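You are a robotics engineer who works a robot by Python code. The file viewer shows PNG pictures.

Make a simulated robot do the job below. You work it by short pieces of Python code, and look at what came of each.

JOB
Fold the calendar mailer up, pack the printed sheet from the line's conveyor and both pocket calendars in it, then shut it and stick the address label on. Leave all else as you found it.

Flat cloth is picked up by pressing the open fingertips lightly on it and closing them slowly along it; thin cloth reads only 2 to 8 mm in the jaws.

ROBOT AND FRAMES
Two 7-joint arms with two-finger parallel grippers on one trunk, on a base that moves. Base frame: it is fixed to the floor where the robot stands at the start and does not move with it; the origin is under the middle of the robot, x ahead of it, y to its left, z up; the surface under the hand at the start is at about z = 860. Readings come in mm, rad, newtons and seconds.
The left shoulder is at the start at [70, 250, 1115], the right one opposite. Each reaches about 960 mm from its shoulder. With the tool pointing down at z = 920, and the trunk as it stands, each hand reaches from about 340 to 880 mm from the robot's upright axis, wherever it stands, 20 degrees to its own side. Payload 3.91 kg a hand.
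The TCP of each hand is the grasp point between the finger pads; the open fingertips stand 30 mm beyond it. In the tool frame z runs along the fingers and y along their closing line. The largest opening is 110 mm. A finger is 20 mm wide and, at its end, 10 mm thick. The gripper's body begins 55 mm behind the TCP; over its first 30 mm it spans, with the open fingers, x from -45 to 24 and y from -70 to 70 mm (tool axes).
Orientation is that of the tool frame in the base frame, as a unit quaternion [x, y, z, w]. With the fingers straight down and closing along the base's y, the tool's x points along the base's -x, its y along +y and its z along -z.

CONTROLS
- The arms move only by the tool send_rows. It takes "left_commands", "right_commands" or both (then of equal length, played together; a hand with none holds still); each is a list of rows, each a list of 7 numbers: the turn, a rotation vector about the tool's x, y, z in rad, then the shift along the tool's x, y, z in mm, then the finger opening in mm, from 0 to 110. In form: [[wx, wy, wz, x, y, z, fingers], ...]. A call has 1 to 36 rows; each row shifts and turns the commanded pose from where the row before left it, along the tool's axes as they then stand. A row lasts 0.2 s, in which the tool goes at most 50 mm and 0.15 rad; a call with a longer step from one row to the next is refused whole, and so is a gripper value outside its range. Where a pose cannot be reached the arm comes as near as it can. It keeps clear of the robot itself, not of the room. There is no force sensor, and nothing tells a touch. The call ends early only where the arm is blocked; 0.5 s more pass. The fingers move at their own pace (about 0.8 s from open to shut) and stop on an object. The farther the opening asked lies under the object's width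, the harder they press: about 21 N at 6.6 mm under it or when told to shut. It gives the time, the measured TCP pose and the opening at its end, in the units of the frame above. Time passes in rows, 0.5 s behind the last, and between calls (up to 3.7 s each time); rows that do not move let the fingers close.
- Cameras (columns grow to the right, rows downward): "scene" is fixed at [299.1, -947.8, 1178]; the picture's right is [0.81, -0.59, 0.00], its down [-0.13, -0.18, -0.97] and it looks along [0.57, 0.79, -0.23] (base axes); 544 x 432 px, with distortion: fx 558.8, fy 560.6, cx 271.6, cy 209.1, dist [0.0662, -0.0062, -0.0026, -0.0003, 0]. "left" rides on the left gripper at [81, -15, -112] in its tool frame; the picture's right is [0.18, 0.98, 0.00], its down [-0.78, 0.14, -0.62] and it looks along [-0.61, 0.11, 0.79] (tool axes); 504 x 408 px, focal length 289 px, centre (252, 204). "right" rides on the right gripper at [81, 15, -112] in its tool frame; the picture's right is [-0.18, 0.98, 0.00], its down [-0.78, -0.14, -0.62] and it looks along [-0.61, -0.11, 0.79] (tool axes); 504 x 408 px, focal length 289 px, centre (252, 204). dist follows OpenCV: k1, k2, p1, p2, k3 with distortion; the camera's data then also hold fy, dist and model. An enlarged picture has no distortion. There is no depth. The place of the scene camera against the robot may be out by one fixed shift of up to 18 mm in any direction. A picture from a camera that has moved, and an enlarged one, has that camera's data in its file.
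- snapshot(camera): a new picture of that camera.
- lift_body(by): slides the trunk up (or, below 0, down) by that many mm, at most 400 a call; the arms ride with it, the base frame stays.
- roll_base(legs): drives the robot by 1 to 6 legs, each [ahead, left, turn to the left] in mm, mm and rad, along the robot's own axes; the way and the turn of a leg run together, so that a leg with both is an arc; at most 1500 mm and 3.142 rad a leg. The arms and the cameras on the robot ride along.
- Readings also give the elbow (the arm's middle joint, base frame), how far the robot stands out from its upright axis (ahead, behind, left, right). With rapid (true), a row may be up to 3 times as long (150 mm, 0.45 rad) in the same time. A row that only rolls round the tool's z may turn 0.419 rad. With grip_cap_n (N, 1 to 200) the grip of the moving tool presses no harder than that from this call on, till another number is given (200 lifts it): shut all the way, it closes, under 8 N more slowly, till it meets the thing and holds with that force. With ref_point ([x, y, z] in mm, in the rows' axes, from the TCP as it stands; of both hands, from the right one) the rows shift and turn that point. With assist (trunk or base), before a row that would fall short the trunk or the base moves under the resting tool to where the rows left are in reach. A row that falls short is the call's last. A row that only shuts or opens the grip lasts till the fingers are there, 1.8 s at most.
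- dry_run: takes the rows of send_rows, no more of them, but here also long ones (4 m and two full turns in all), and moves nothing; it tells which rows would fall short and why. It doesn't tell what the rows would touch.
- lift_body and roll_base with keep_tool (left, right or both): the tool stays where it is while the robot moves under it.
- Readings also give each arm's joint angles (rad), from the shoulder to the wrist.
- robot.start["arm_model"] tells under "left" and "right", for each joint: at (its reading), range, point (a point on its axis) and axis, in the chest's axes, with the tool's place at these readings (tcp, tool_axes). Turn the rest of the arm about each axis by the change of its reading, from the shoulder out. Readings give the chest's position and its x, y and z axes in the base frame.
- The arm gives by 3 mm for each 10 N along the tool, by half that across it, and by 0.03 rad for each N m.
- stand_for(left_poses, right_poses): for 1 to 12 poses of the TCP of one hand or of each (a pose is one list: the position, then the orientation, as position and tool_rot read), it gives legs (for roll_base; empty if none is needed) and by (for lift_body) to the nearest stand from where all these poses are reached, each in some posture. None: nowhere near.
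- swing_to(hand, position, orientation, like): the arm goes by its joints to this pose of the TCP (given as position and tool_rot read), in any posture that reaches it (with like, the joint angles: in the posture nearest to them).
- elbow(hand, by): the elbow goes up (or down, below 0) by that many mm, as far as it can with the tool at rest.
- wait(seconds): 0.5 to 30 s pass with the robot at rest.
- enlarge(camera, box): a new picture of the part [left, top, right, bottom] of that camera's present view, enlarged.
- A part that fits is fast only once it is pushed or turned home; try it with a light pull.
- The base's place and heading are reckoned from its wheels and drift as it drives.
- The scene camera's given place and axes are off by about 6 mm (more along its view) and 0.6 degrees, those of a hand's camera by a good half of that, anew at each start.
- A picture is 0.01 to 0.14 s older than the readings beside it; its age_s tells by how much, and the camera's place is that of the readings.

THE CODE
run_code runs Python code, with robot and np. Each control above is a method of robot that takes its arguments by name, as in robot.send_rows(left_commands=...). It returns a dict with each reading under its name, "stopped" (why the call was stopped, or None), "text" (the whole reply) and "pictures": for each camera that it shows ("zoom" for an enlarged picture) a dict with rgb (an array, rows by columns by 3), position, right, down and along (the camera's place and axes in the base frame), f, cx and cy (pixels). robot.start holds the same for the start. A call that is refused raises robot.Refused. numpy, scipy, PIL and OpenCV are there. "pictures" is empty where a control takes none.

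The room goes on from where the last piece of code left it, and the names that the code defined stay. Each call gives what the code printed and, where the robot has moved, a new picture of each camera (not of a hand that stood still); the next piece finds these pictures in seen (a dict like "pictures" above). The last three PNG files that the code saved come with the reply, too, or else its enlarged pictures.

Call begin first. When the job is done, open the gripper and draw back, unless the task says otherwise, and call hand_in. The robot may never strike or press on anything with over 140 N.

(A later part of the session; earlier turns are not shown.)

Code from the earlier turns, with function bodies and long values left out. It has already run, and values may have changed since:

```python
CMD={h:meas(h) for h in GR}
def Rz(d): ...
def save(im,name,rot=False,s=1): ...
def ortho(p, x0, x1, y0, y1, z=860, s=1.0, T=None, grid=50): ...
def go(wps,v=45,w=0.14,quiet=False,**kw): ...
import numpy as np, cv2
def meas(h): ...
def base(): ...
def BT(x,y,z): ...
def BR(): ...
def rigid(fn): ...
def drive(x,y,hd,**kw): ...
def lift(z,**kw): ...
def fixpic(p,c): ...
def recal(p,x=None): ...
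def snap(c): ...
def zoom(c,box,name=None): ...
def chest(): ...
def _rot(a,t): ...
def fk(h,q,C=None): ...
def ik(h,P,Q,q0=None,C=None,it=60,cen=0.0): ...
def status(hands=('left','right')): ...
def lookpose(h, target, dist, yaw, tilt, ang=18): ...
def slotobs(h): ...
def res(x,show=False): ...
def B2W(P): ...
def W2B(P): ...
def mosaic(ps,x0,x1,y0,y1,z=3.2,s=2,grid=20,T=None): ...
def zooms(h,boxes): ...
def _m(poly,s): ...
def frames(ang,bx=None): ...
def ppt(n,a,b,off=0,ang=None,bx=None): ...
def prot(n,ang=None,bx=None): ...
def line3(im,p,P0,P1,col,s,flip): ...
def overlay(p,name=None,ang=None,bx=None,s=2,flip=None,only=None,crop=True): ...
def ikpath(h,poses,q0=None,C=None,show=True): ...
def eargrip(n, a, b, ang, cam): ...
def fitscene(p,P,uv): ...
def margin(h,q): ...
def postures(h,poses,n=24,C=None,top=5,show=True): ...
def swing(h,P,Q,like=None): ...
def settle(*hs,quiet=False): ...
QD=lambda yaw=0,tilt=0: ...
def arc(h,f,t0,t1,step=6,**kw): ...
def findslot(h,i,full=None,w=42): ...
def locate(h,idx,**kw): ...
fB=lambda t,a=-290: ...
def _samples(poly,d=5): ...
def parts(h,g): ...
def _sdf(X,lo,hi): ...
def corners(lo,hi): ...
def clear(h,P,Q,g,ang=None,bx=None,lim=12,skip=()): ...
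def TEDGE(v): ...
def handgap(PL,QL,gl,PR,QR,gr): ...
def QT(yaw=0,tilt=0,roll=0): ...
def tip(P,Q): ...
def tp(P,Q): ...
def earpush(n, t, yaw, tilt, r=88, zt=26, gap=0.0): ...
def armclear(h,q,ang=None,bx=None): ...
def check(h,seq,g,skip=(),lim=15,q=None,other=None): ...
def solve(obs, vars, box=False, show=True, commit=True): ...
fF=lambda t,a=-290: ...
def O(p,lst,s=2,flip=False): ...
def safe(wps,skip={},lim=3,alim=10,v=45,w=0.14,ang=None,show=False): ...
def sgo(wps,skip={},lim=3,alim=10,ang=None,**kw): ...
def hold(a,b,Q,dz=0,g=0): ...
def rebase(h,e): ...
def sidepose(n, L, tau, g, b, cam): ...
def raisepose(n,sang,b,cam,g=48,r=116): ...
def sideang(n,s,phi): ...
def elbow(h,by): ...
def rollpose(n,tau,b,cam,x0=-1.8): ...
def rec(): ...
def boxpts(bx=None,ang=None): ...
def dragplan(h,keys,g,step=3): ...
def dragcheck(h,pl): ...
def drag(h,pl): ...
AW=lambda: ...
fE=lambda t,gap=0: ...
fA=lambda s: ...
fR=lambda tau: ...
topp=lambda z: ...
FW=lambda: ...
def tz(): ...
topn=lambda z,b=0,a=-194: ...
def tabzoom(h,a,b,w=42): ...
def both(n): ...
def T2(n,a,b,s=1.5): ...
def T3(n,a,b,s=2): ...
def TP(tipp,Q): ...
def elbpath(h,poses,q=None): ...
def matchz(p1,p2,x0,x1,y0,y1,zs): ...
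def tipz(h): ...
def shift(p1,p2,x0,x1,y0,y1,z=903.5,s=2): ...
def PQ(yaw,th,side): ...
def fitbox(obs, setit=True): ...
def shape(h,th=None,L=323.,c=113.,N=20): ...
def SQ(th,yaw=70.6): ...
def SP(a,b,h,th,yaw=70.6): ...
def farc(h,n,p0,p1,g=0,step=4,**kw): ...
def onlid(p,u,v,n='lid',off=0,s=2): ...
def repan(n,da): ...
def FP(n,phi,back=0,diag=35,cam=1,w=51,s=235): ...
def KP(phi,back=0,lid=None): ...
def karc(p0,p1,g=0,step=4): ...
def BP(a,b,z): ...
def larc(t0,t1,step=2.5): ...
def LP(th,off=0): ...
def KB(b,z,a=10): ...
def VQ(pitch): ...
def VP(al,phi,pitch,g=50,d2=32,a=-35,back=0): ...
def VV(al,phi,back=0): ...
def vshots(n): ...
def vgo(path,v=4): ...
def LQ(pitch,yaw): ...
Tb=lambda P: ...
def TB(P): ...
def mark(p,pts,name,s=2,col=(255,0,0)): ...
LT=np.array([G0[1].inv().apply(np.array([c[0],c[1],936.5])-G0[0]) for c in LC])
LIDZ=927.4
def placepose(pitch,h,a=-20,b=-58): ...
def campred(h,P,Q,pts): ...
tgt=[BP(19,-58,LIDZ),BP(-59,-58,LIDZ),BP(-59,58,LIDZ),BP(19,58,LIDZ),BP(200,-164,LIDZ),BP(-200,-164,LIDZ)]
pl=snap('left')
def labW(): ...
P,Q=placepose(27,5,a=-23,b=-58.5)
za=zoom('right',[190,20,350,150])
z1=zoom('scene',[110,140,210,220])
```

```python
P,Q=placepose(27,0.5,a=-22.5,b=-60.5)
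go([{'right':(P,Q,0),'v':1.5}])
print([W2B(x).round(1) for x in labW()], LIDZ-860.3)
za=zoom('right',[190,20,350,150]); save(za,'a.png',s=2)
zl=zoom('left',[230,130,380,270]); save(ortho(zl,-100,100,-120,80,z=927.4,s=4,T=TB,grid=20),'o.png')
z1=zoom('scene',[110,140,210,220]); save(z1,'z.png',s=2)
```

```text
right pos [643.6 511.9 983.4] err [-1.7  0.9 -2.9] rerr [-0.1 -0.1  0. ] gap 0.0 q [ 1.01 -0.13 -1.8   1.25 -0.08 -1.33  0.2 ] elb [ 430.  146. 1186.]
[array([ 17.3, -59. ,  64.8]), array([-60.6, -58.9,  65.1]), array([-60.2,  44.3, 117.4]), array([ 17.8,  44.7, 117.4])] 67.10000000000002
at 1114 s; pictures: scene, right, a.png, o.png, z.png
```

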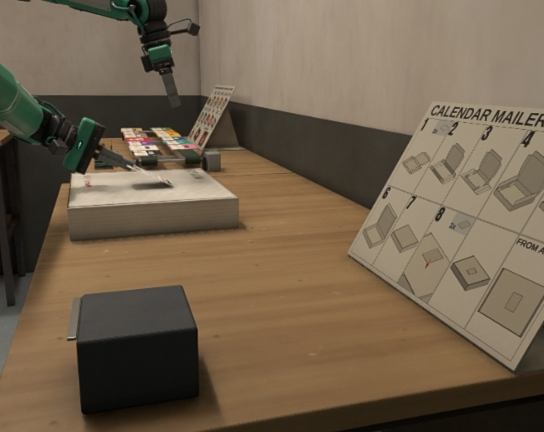

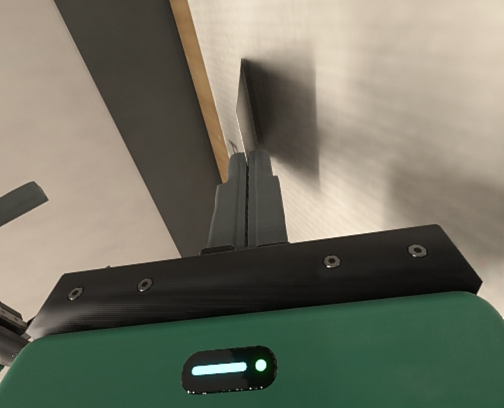

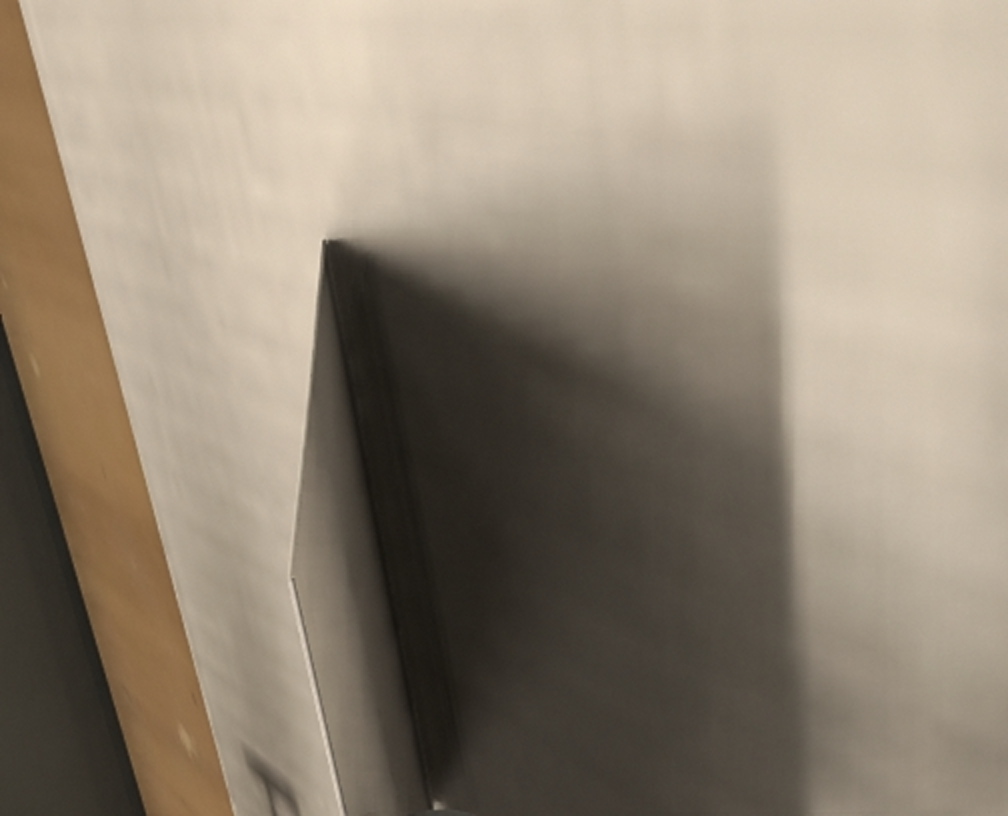

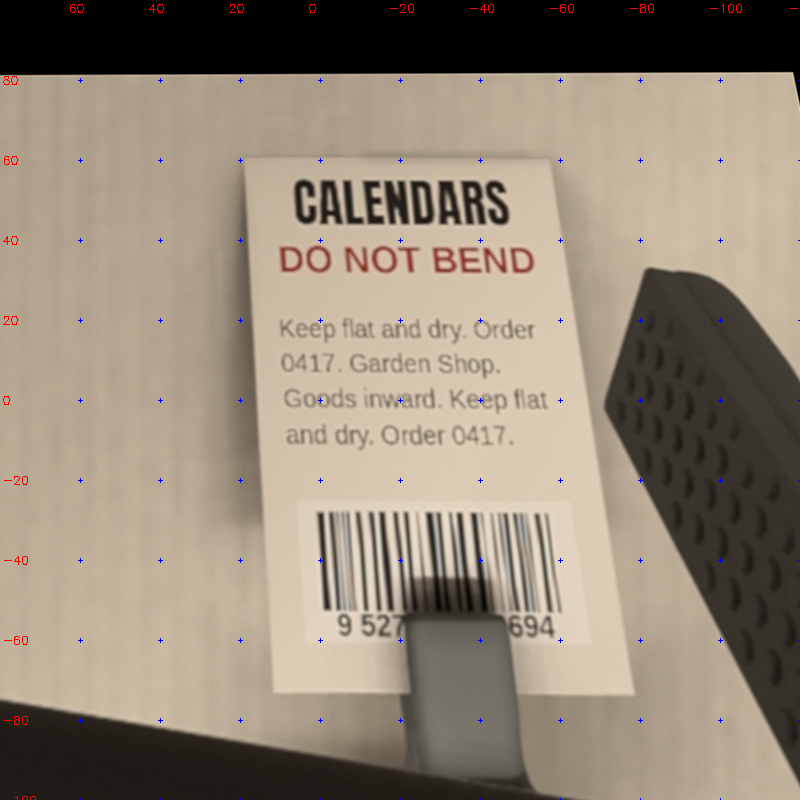

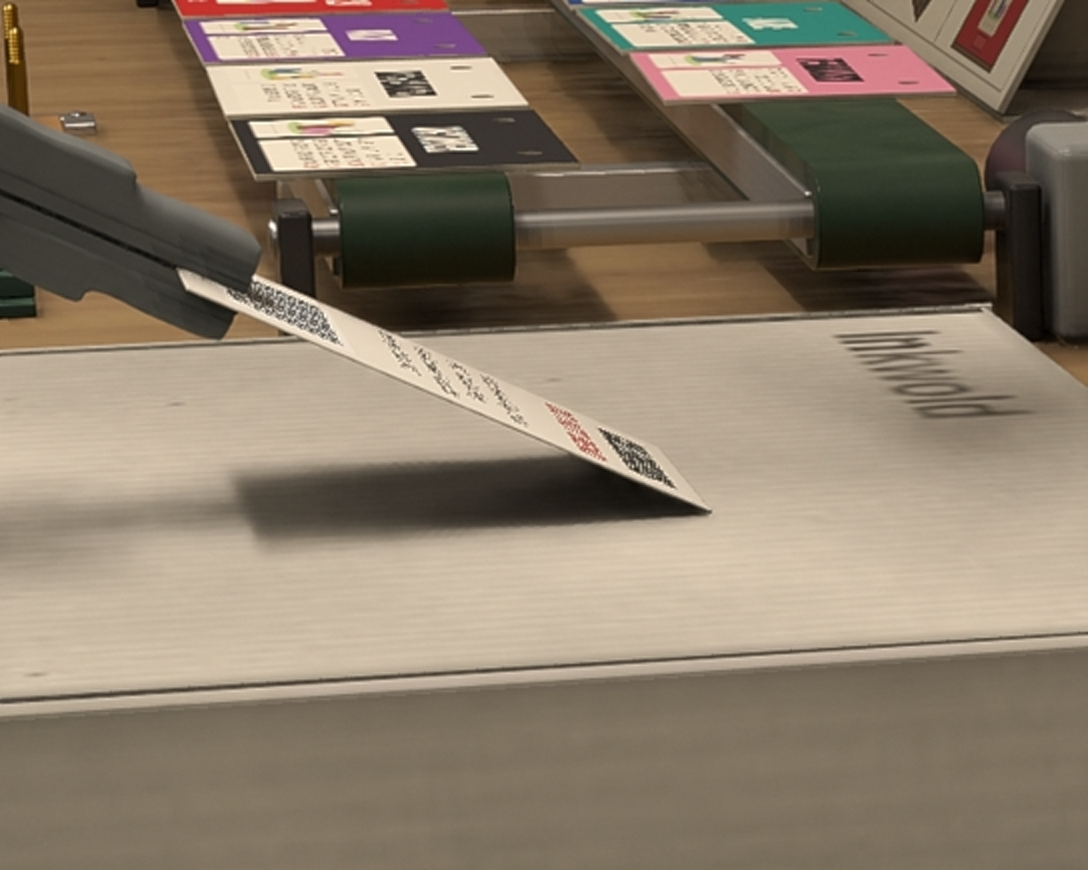

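```python
Fc=BP(-22.5,-60.5,LIDZ+1.0); ex=Rz(FW()).apply([1.,0,0]); ez=np.array([0,0,1.])
def lay(phi,p,g,s):
    N=Fc+116*(-np.cos(np.radians(phi))*ex+np.sin(np.radians(phi))*ez)
    Q=LQ(p,FW()); P=N-Q.apply([0.3,g/2,30-s])
    tipout=P+Q.apply([0,g/2+10,30]); rail=P+Q.apply([0,73,-55])
    return P,Q,g,round(tipout[2]-LIDZ,1),round(rail[2]-LIDZ,1)
seq=[(27,27,0,17.3),(26,27,8,17.3),(24,28,16,17.3),(21,30,26,17.3),(18,33,36,17.3)]
for s_ in seq: print(s_,lay(*s_)[0].round(1),lay(*s_)[3:])
print(CMD['right'][0])
go([{'right':lay(*s_)[:3],'n':3} for s_ in seq[1:]])
def look3():
    za=zoom('right',[170,20,410,215]); save(za,'a.png',s=2)
    zl=zoom('left',[230,130,380,270]); save(ortho(zl,-100,100,-120,80,z=927.4,s=4,T=TB,grid=20),'o.png')
    z1=zoom('scene',[90,130,210,226]); save(z1,'z.png',s=2)
look3()
```

```text
(27, 27, 0, 17.3) [645.3 511.  986.8] (np.float64(36.9), np.float64(19.4))
(26, 27, 8, 17.3) [646.2 511.1 988.6] (np.float64(35.1), np.float64(21.1))
(24, 28, 16, 17.3) [646.6 511.1 988.6] (np.float64(31.2), np.float64(22.6))
(21, 30, 26, 17.3) [647.2 511.2 987.6] (np.float64(25.3), np.float64(24.5))
(18, 33, 36, 17.3) [648.8 511.3 986.3] (np.float64(19.0), np.float64(27.6))
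[645.376 511.044 986.298]
right pos [646.9 511.5 983.3] err [-1.9  0.2 -3. ] rerr [-0.1 -0.2  0.2] gap 36.1 q [ 1.02 -0.12 -1.74  1.25  0.03 -1.3   0.13] elb [ 433.  146. 1188.]
at 1117 s; pictures: scene, right, a.png, o.png, z.png
```

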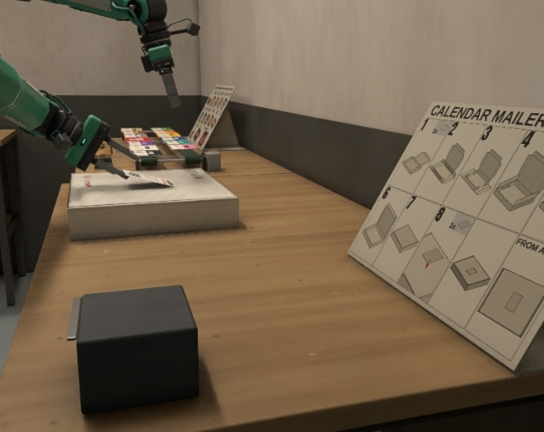

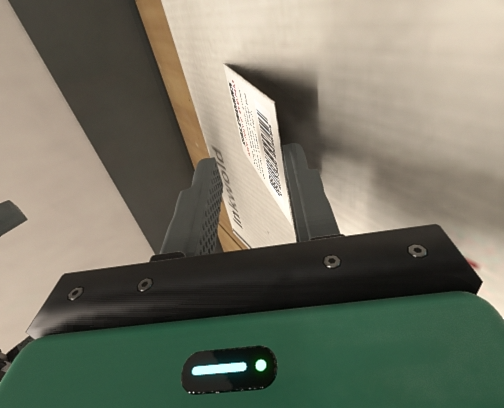

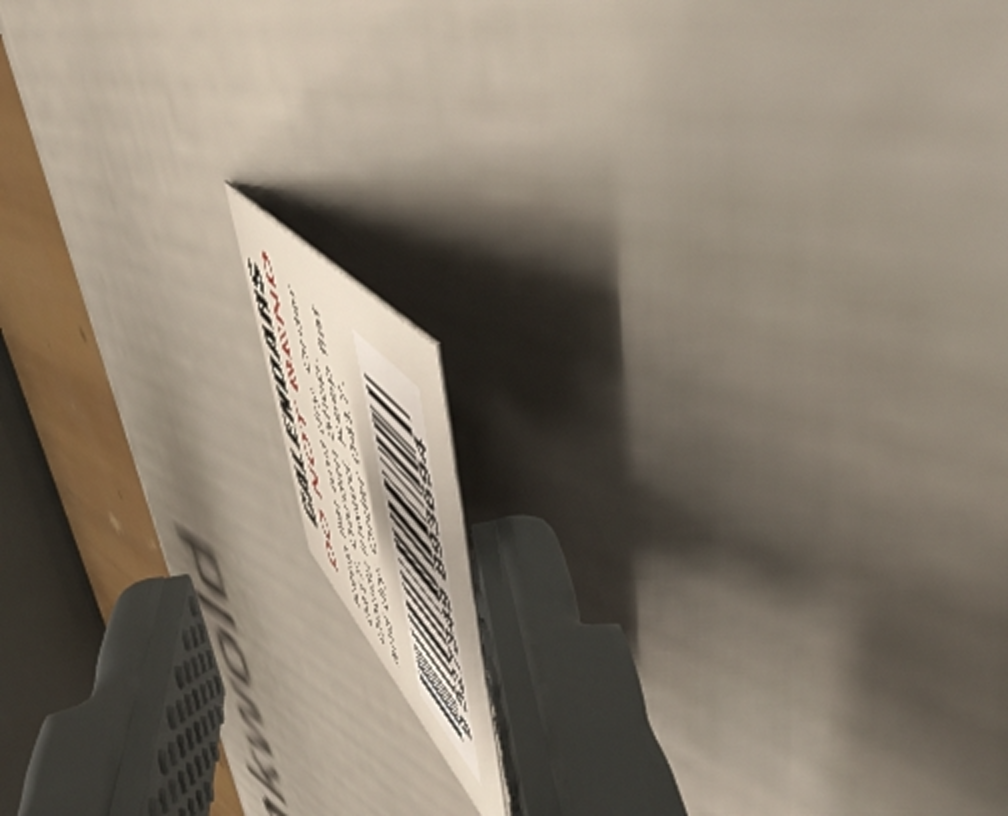

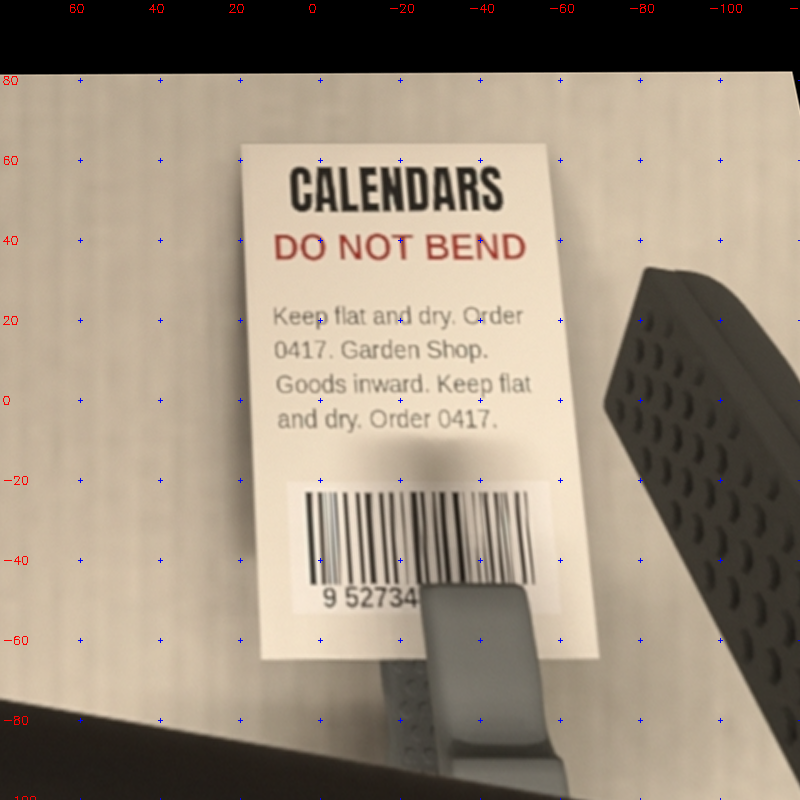

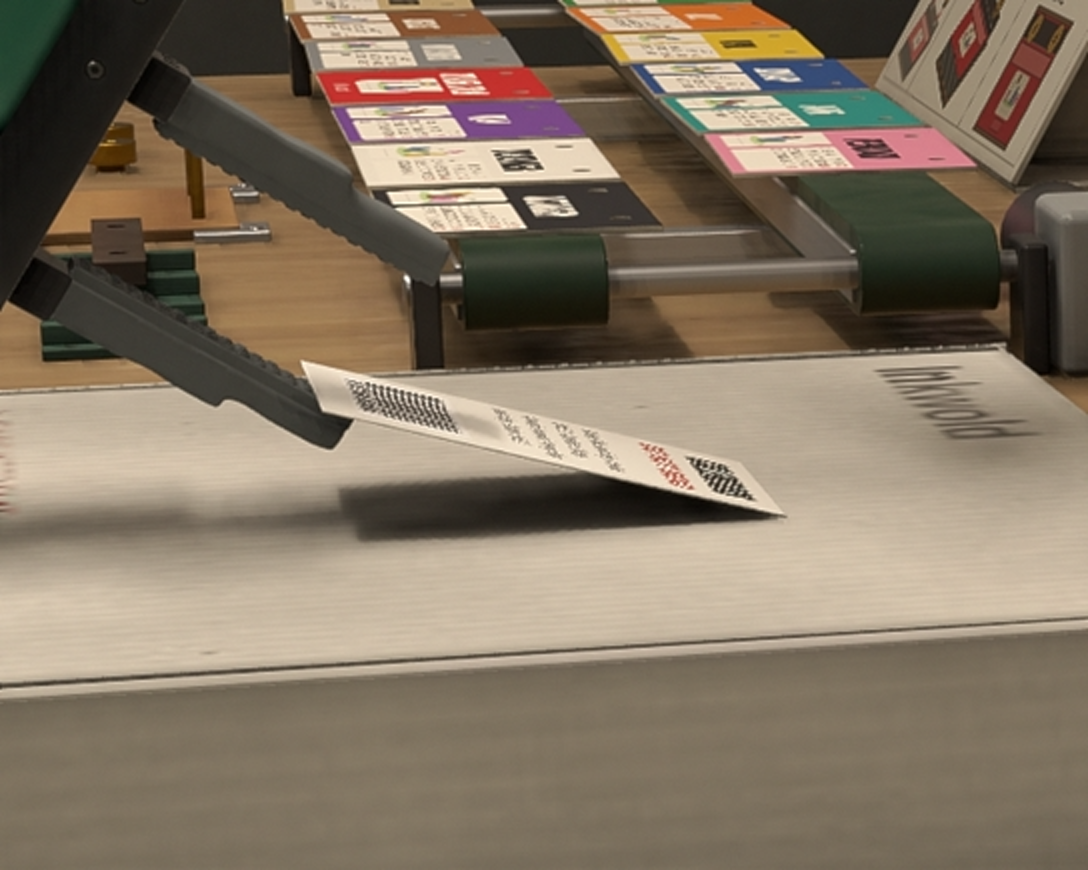

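```python
seq=[(16.5,33,36,14.5),(14,33,36,13.5),(11,33,36,13.5)]
for s_ in seq: print(s_,lay(*s_)[0].round(1),lay(*s_)[3:])
go([{'right':lay(*s_)[:3],'n':3} for s_ in seq])
look3()
```

```text
(16.5, 33, 36, 14.5) [645.6 511.1 984.9] (np.float64(17.7), np.float64(26.2))
(14, 33, 36, 13.5) [643.4 510.9 980.5] (np.float64(13.3), np.float64(21.9))
(11, 33, 36, 13.5) [642.1 510.8 974.6] (np.float64(7.4), np.float64(15.9))
right pos [641.1 512.6 971.6] err [-1.   1.8 -3. ] rerr [-0.1 -0.2  0.2] gap 36.1 q [ 1.   -0.12 -1.76  1.24  0.01 -1.3   0.14] elb [ 431.  147. 1182.]
at 1119 s; pictures: scene, right, a.png, o.png, z.png
```

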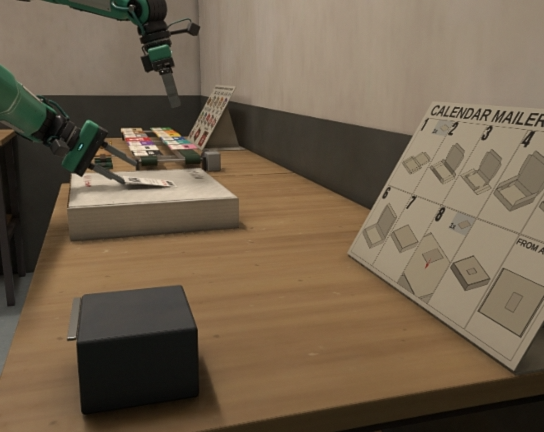

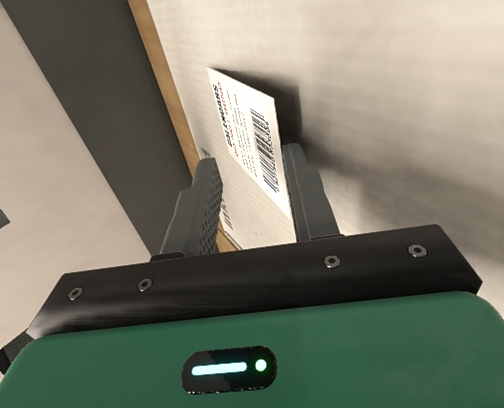

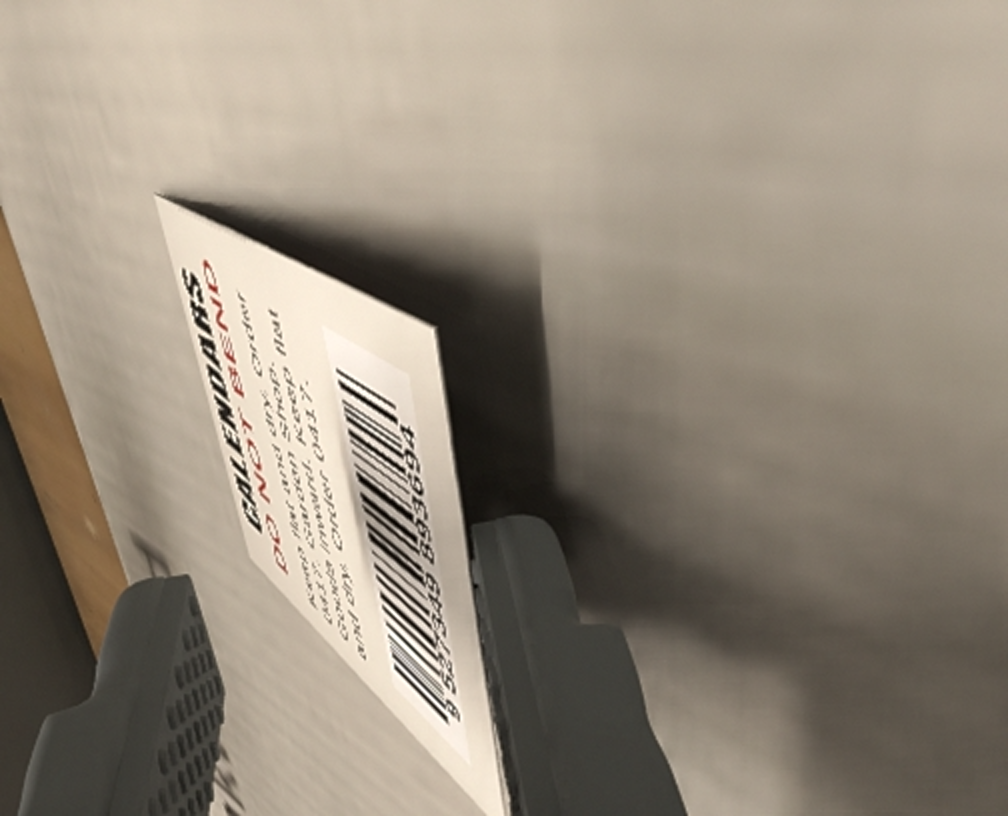

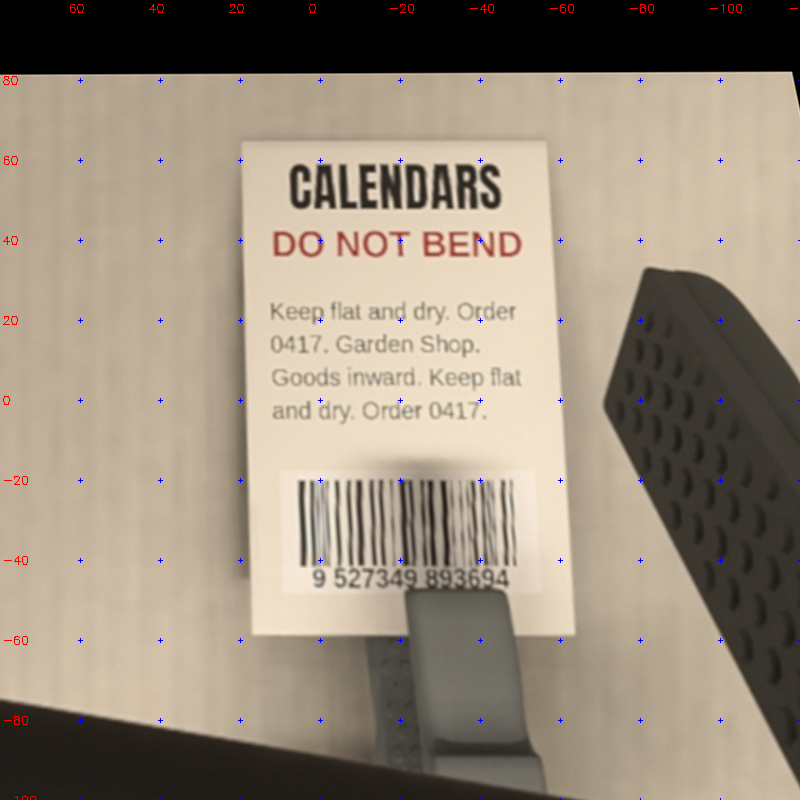

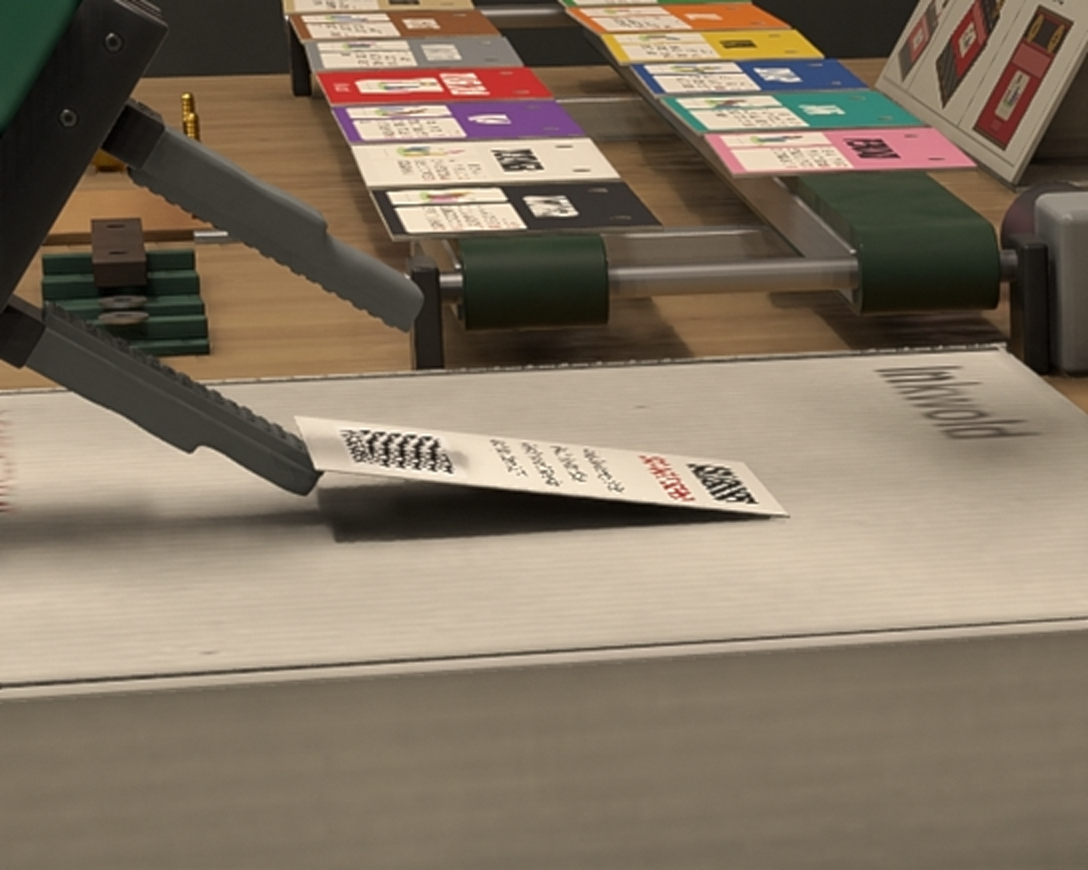

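```python
Fc0=Fc.copy(); Fc=Fc0+3.3*ex
seq=[(10.1,33,36,10),(13,30,36,10),(16,26,36,10),(19.5,21,36,10)]
for s_ in seq: print(s_,lay(*s_)[0].round(1),lay(*s_)[3:])
print(CMD['right'][0])
go([{'right':lay(*s_)[:3],'n':4} for s_ in seq[1:]])
look3()
```

```text
(10.1, 33, 36, 10) [642.1 510.8 974.7] (np.float64(7.5), np.float64(16.1))
(13, 30, 36, 10) [642.  510.8 980.1] (np.float64(13.4), np.float64(17.0))
(16, 26, 36, 10) [641.7 510.8 985.3] (np.float64(19.6), np.float64(16.4))
(19.5, 21, 36, 10) [641.7 510.8 991.1] (np.float64(26.8), np.float64(15.3))
[642.095 510.797 974.616]
right pos [640.7 511.  987.3] err [-1.1  0.3 -3.8] rerr [-0.4 -0.   0.2] gap 36.1 q [ 1.   -0.13 -1.83  1.25 -0.19 -1.36  0.26] elb [ 427.  149. 1182.]
at 1122 s; pictures: scene, right, a.png, o.png, z.png
```

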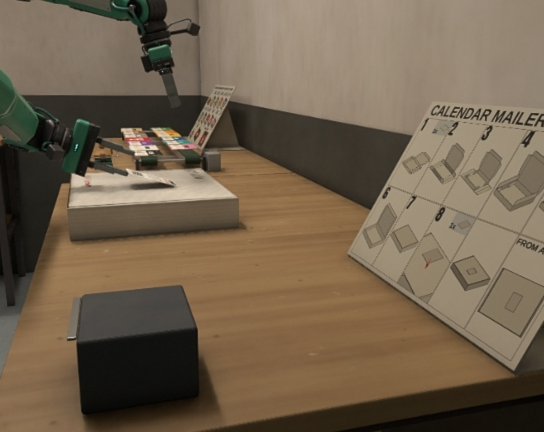

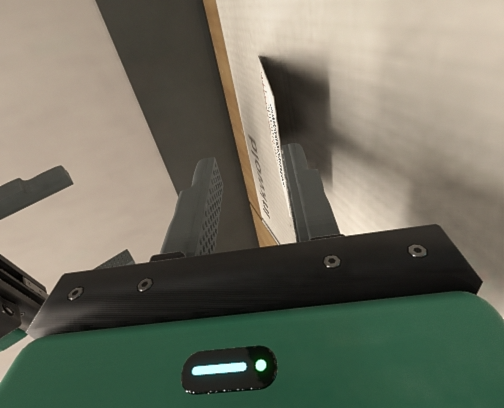

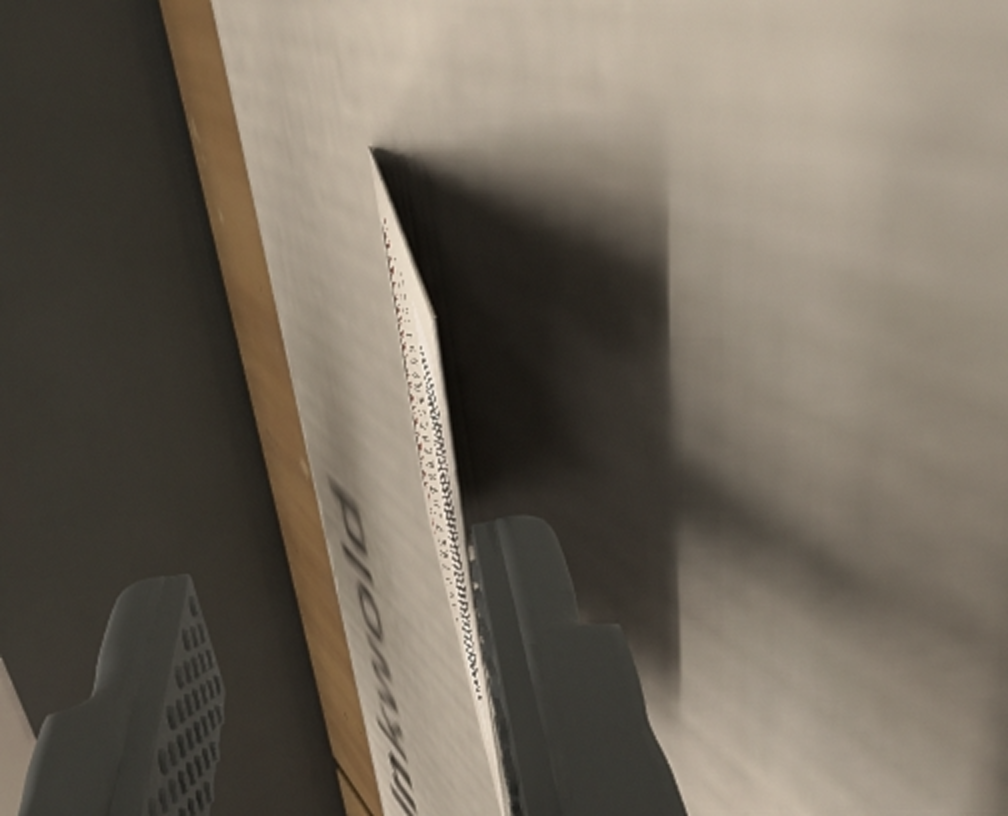

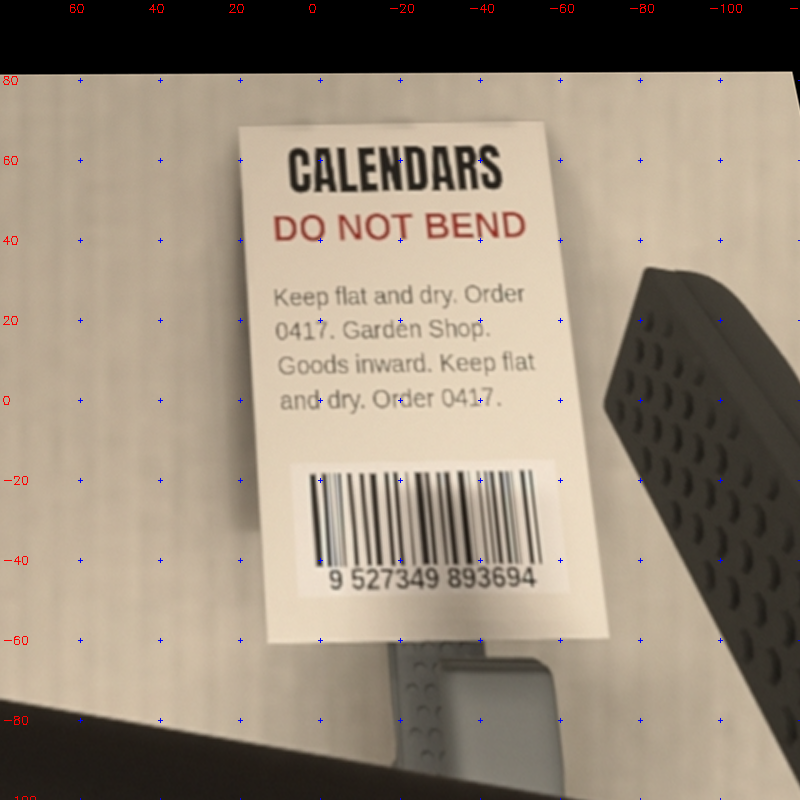

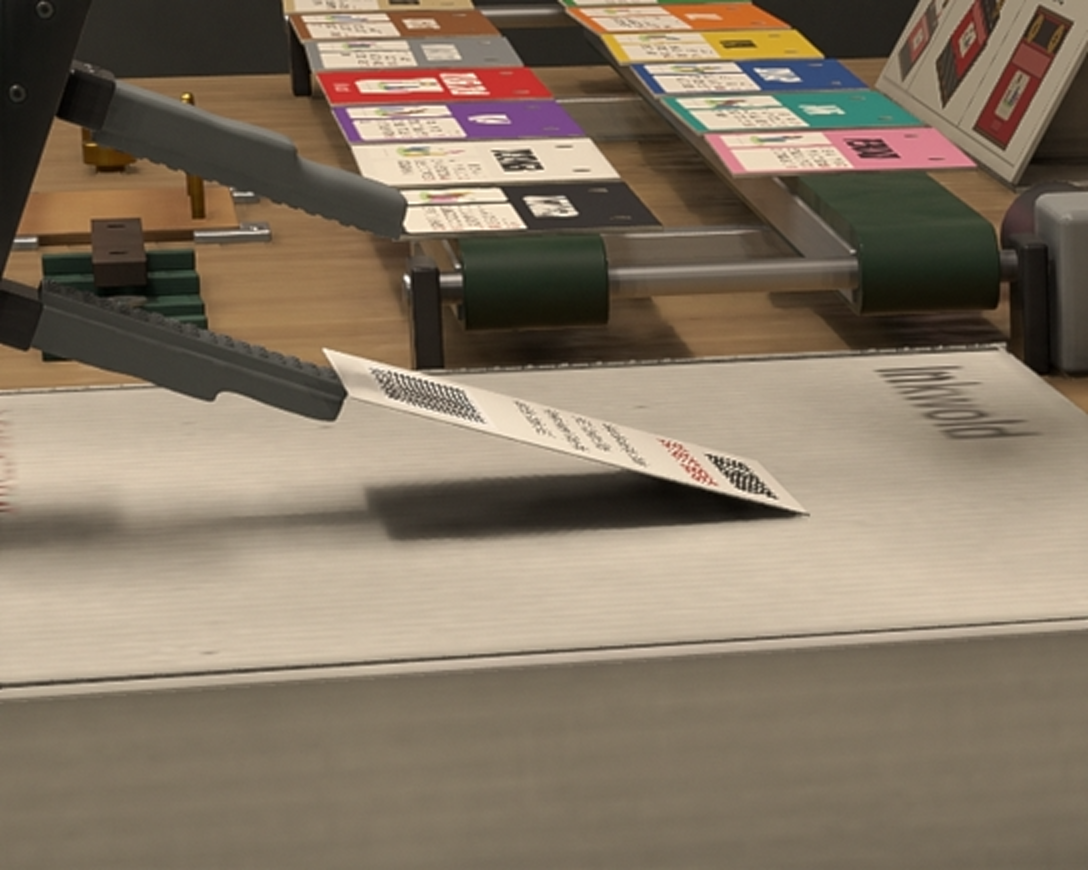

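```python
P,Q=CMD['right']; zt=Q.apply([0,0,1.])
go([{'right':(P+4*zt+[0,0,1.5],Q,36),'n':1},{'right':(P+7*zt+[0,0,3],Q,28),'n':1},{'right':(P+8*zt+[0,0,3.5],Q,19),'n':1},{'right':(P+8.5*zt+[0,0,3.5],Q,10),'n':1},{'right':(P+8.5*zt+[0,0,3.5],Q,0),'n':1},{'right':(P+8.5*zt+[0,0,3.5],Q,0),'n':2}])
look3()
```

```text
right pos [647.8 511.9 988.5] err [-1.9  0.6 -3. ] rerr [-0.1  0.   0.2] gap 0.0 q [ 1.01 -0.13 -1.83  1.23 -0.18 -1.34  0.26] elb [ 430.  150. 1188.]
at 1124 s; pictures: scene, right, a.png, o.png, z.png
```

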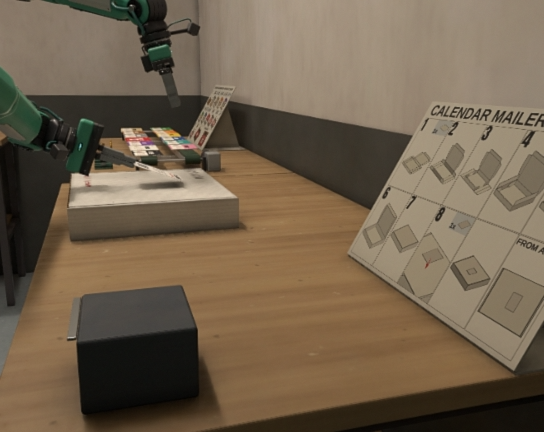

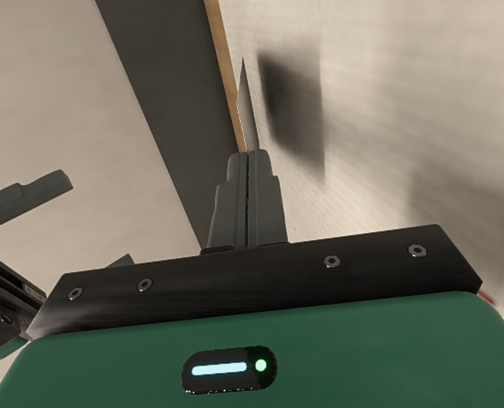

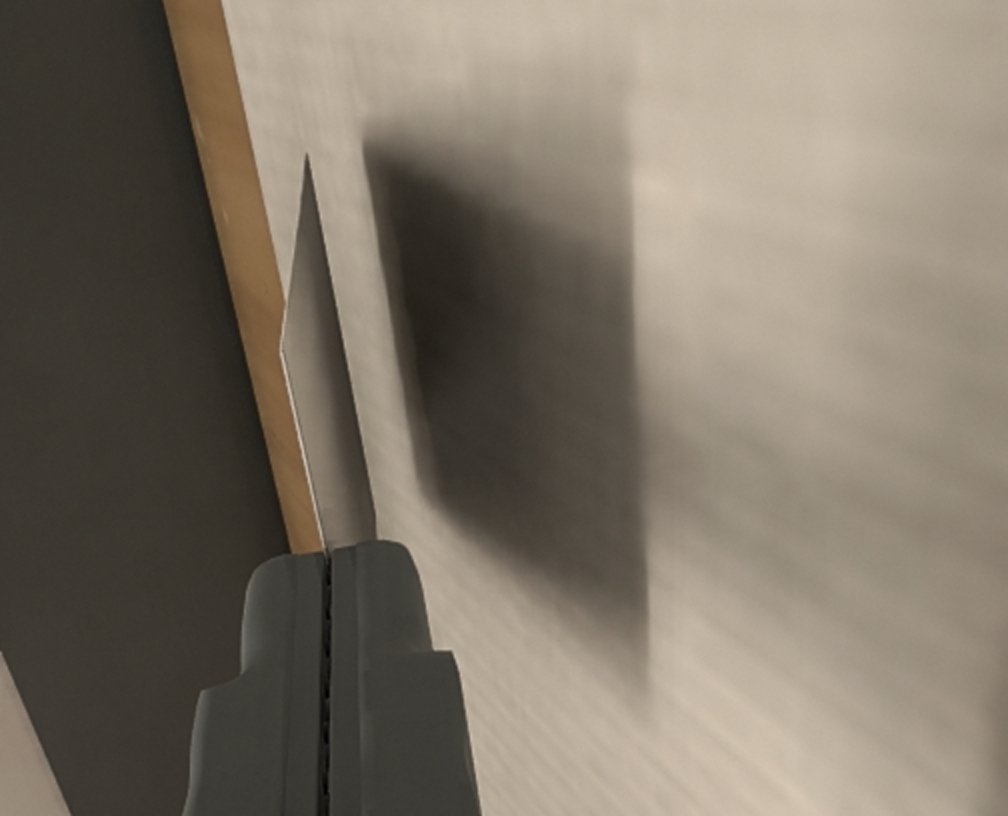

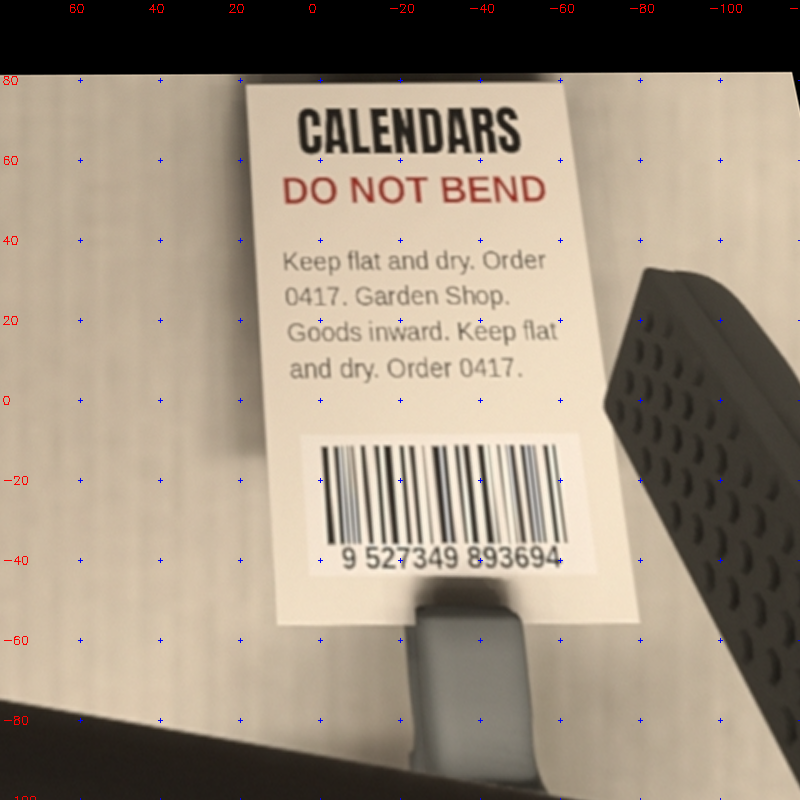

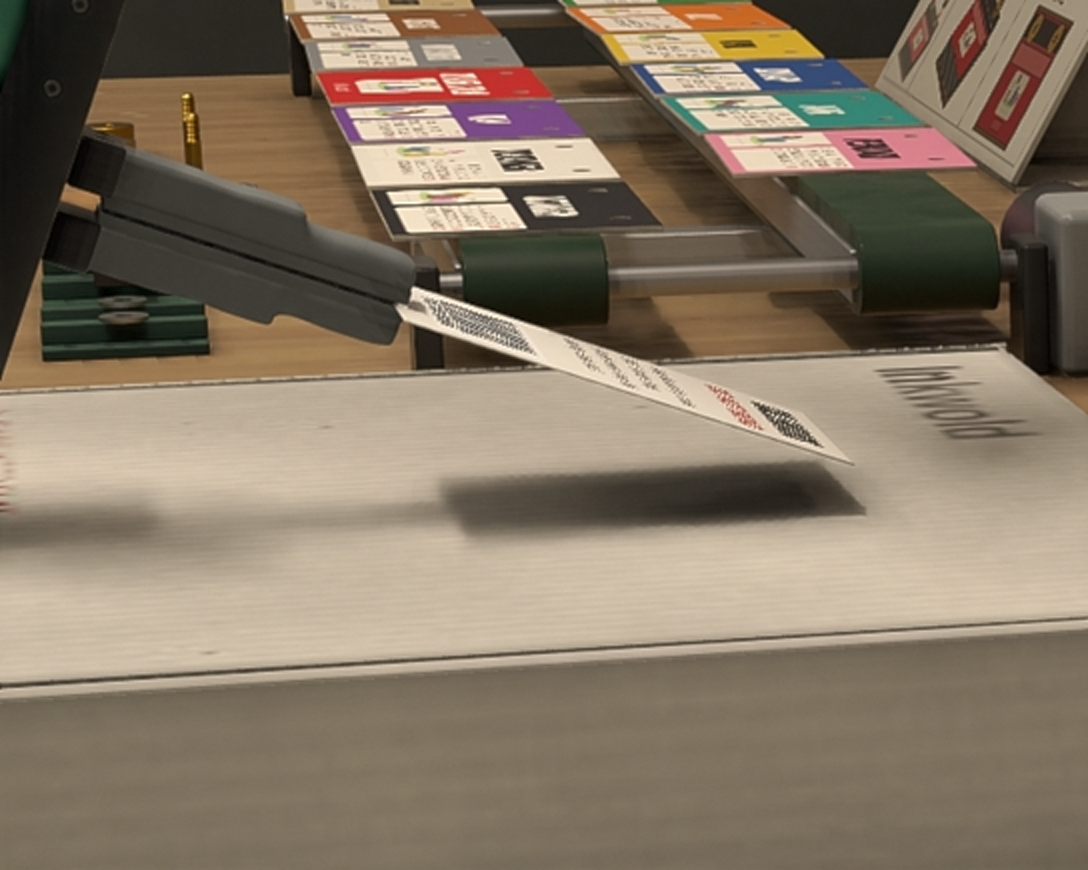

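```python
zl=zoom('left',[230,110,380,270]); Pm,Qm=meas('right')
def on_tool_plane(x,y):
    W=TB(np.array([[x,y,927.4]]))[0]-2.5*ex; o=zl['position']-2.5*ex; d=W-o; n=Qm.apply([0,1.,0])
    return Qm.inv().apply(o+d*((Pm-o)@n)/(d@n)-Pm)
c=np.array([on_tool_plane(79,18.5),on_tool_plane(79.5,-61),on_tool_plane(-55.5,-80),on_tool_plane(-56,11)]); print(c.round(1))
LT=LT+[0,0,13.8]; farT=(LT[0]+LT[1])/2; print(LT.round(1))
P,Q=placepose(23,6,a=-22.5,b=-59.5); print(P,CMD['right'][0])
go([{'right':(P,Q,0),'v':6}])
print([W2B(x).round(1) for x in labW()])
look3()
```

```text
[[-41.1  -0.  139.4]
 [ 35.8  -0.  139.6]
 [ 36.    0.   24.8]
 [-40.7  -0.   24.7]]
[[-38.7   0.  142.5]
 [ 39.3   0.  142.3]
 [ 39.    0.   26.7]
 [-39.    0.   26.3]]
[627.926 509.751 989.053] [649.645 511.357 991.547]
right pos [627.9 509.2 986.1] err [-0.  -0.6 -3. ] rerr [-0.2 -0.2  0.1] gap 0.0 q [ 0.99 -0.12 -1.82  1.29 -0.17 -1.38  0.24] elb [ 426.  145. 1178.]
[array([ 15.9, -59.7,  70.4]), array([-62. , -59.6,  70.8]), array([-61.8,  47. , 115.6]), array([ 16.2,  47.5, 115.5])]
at 1126 s; pictures: scene, right, a.png, o.png, z.png
```

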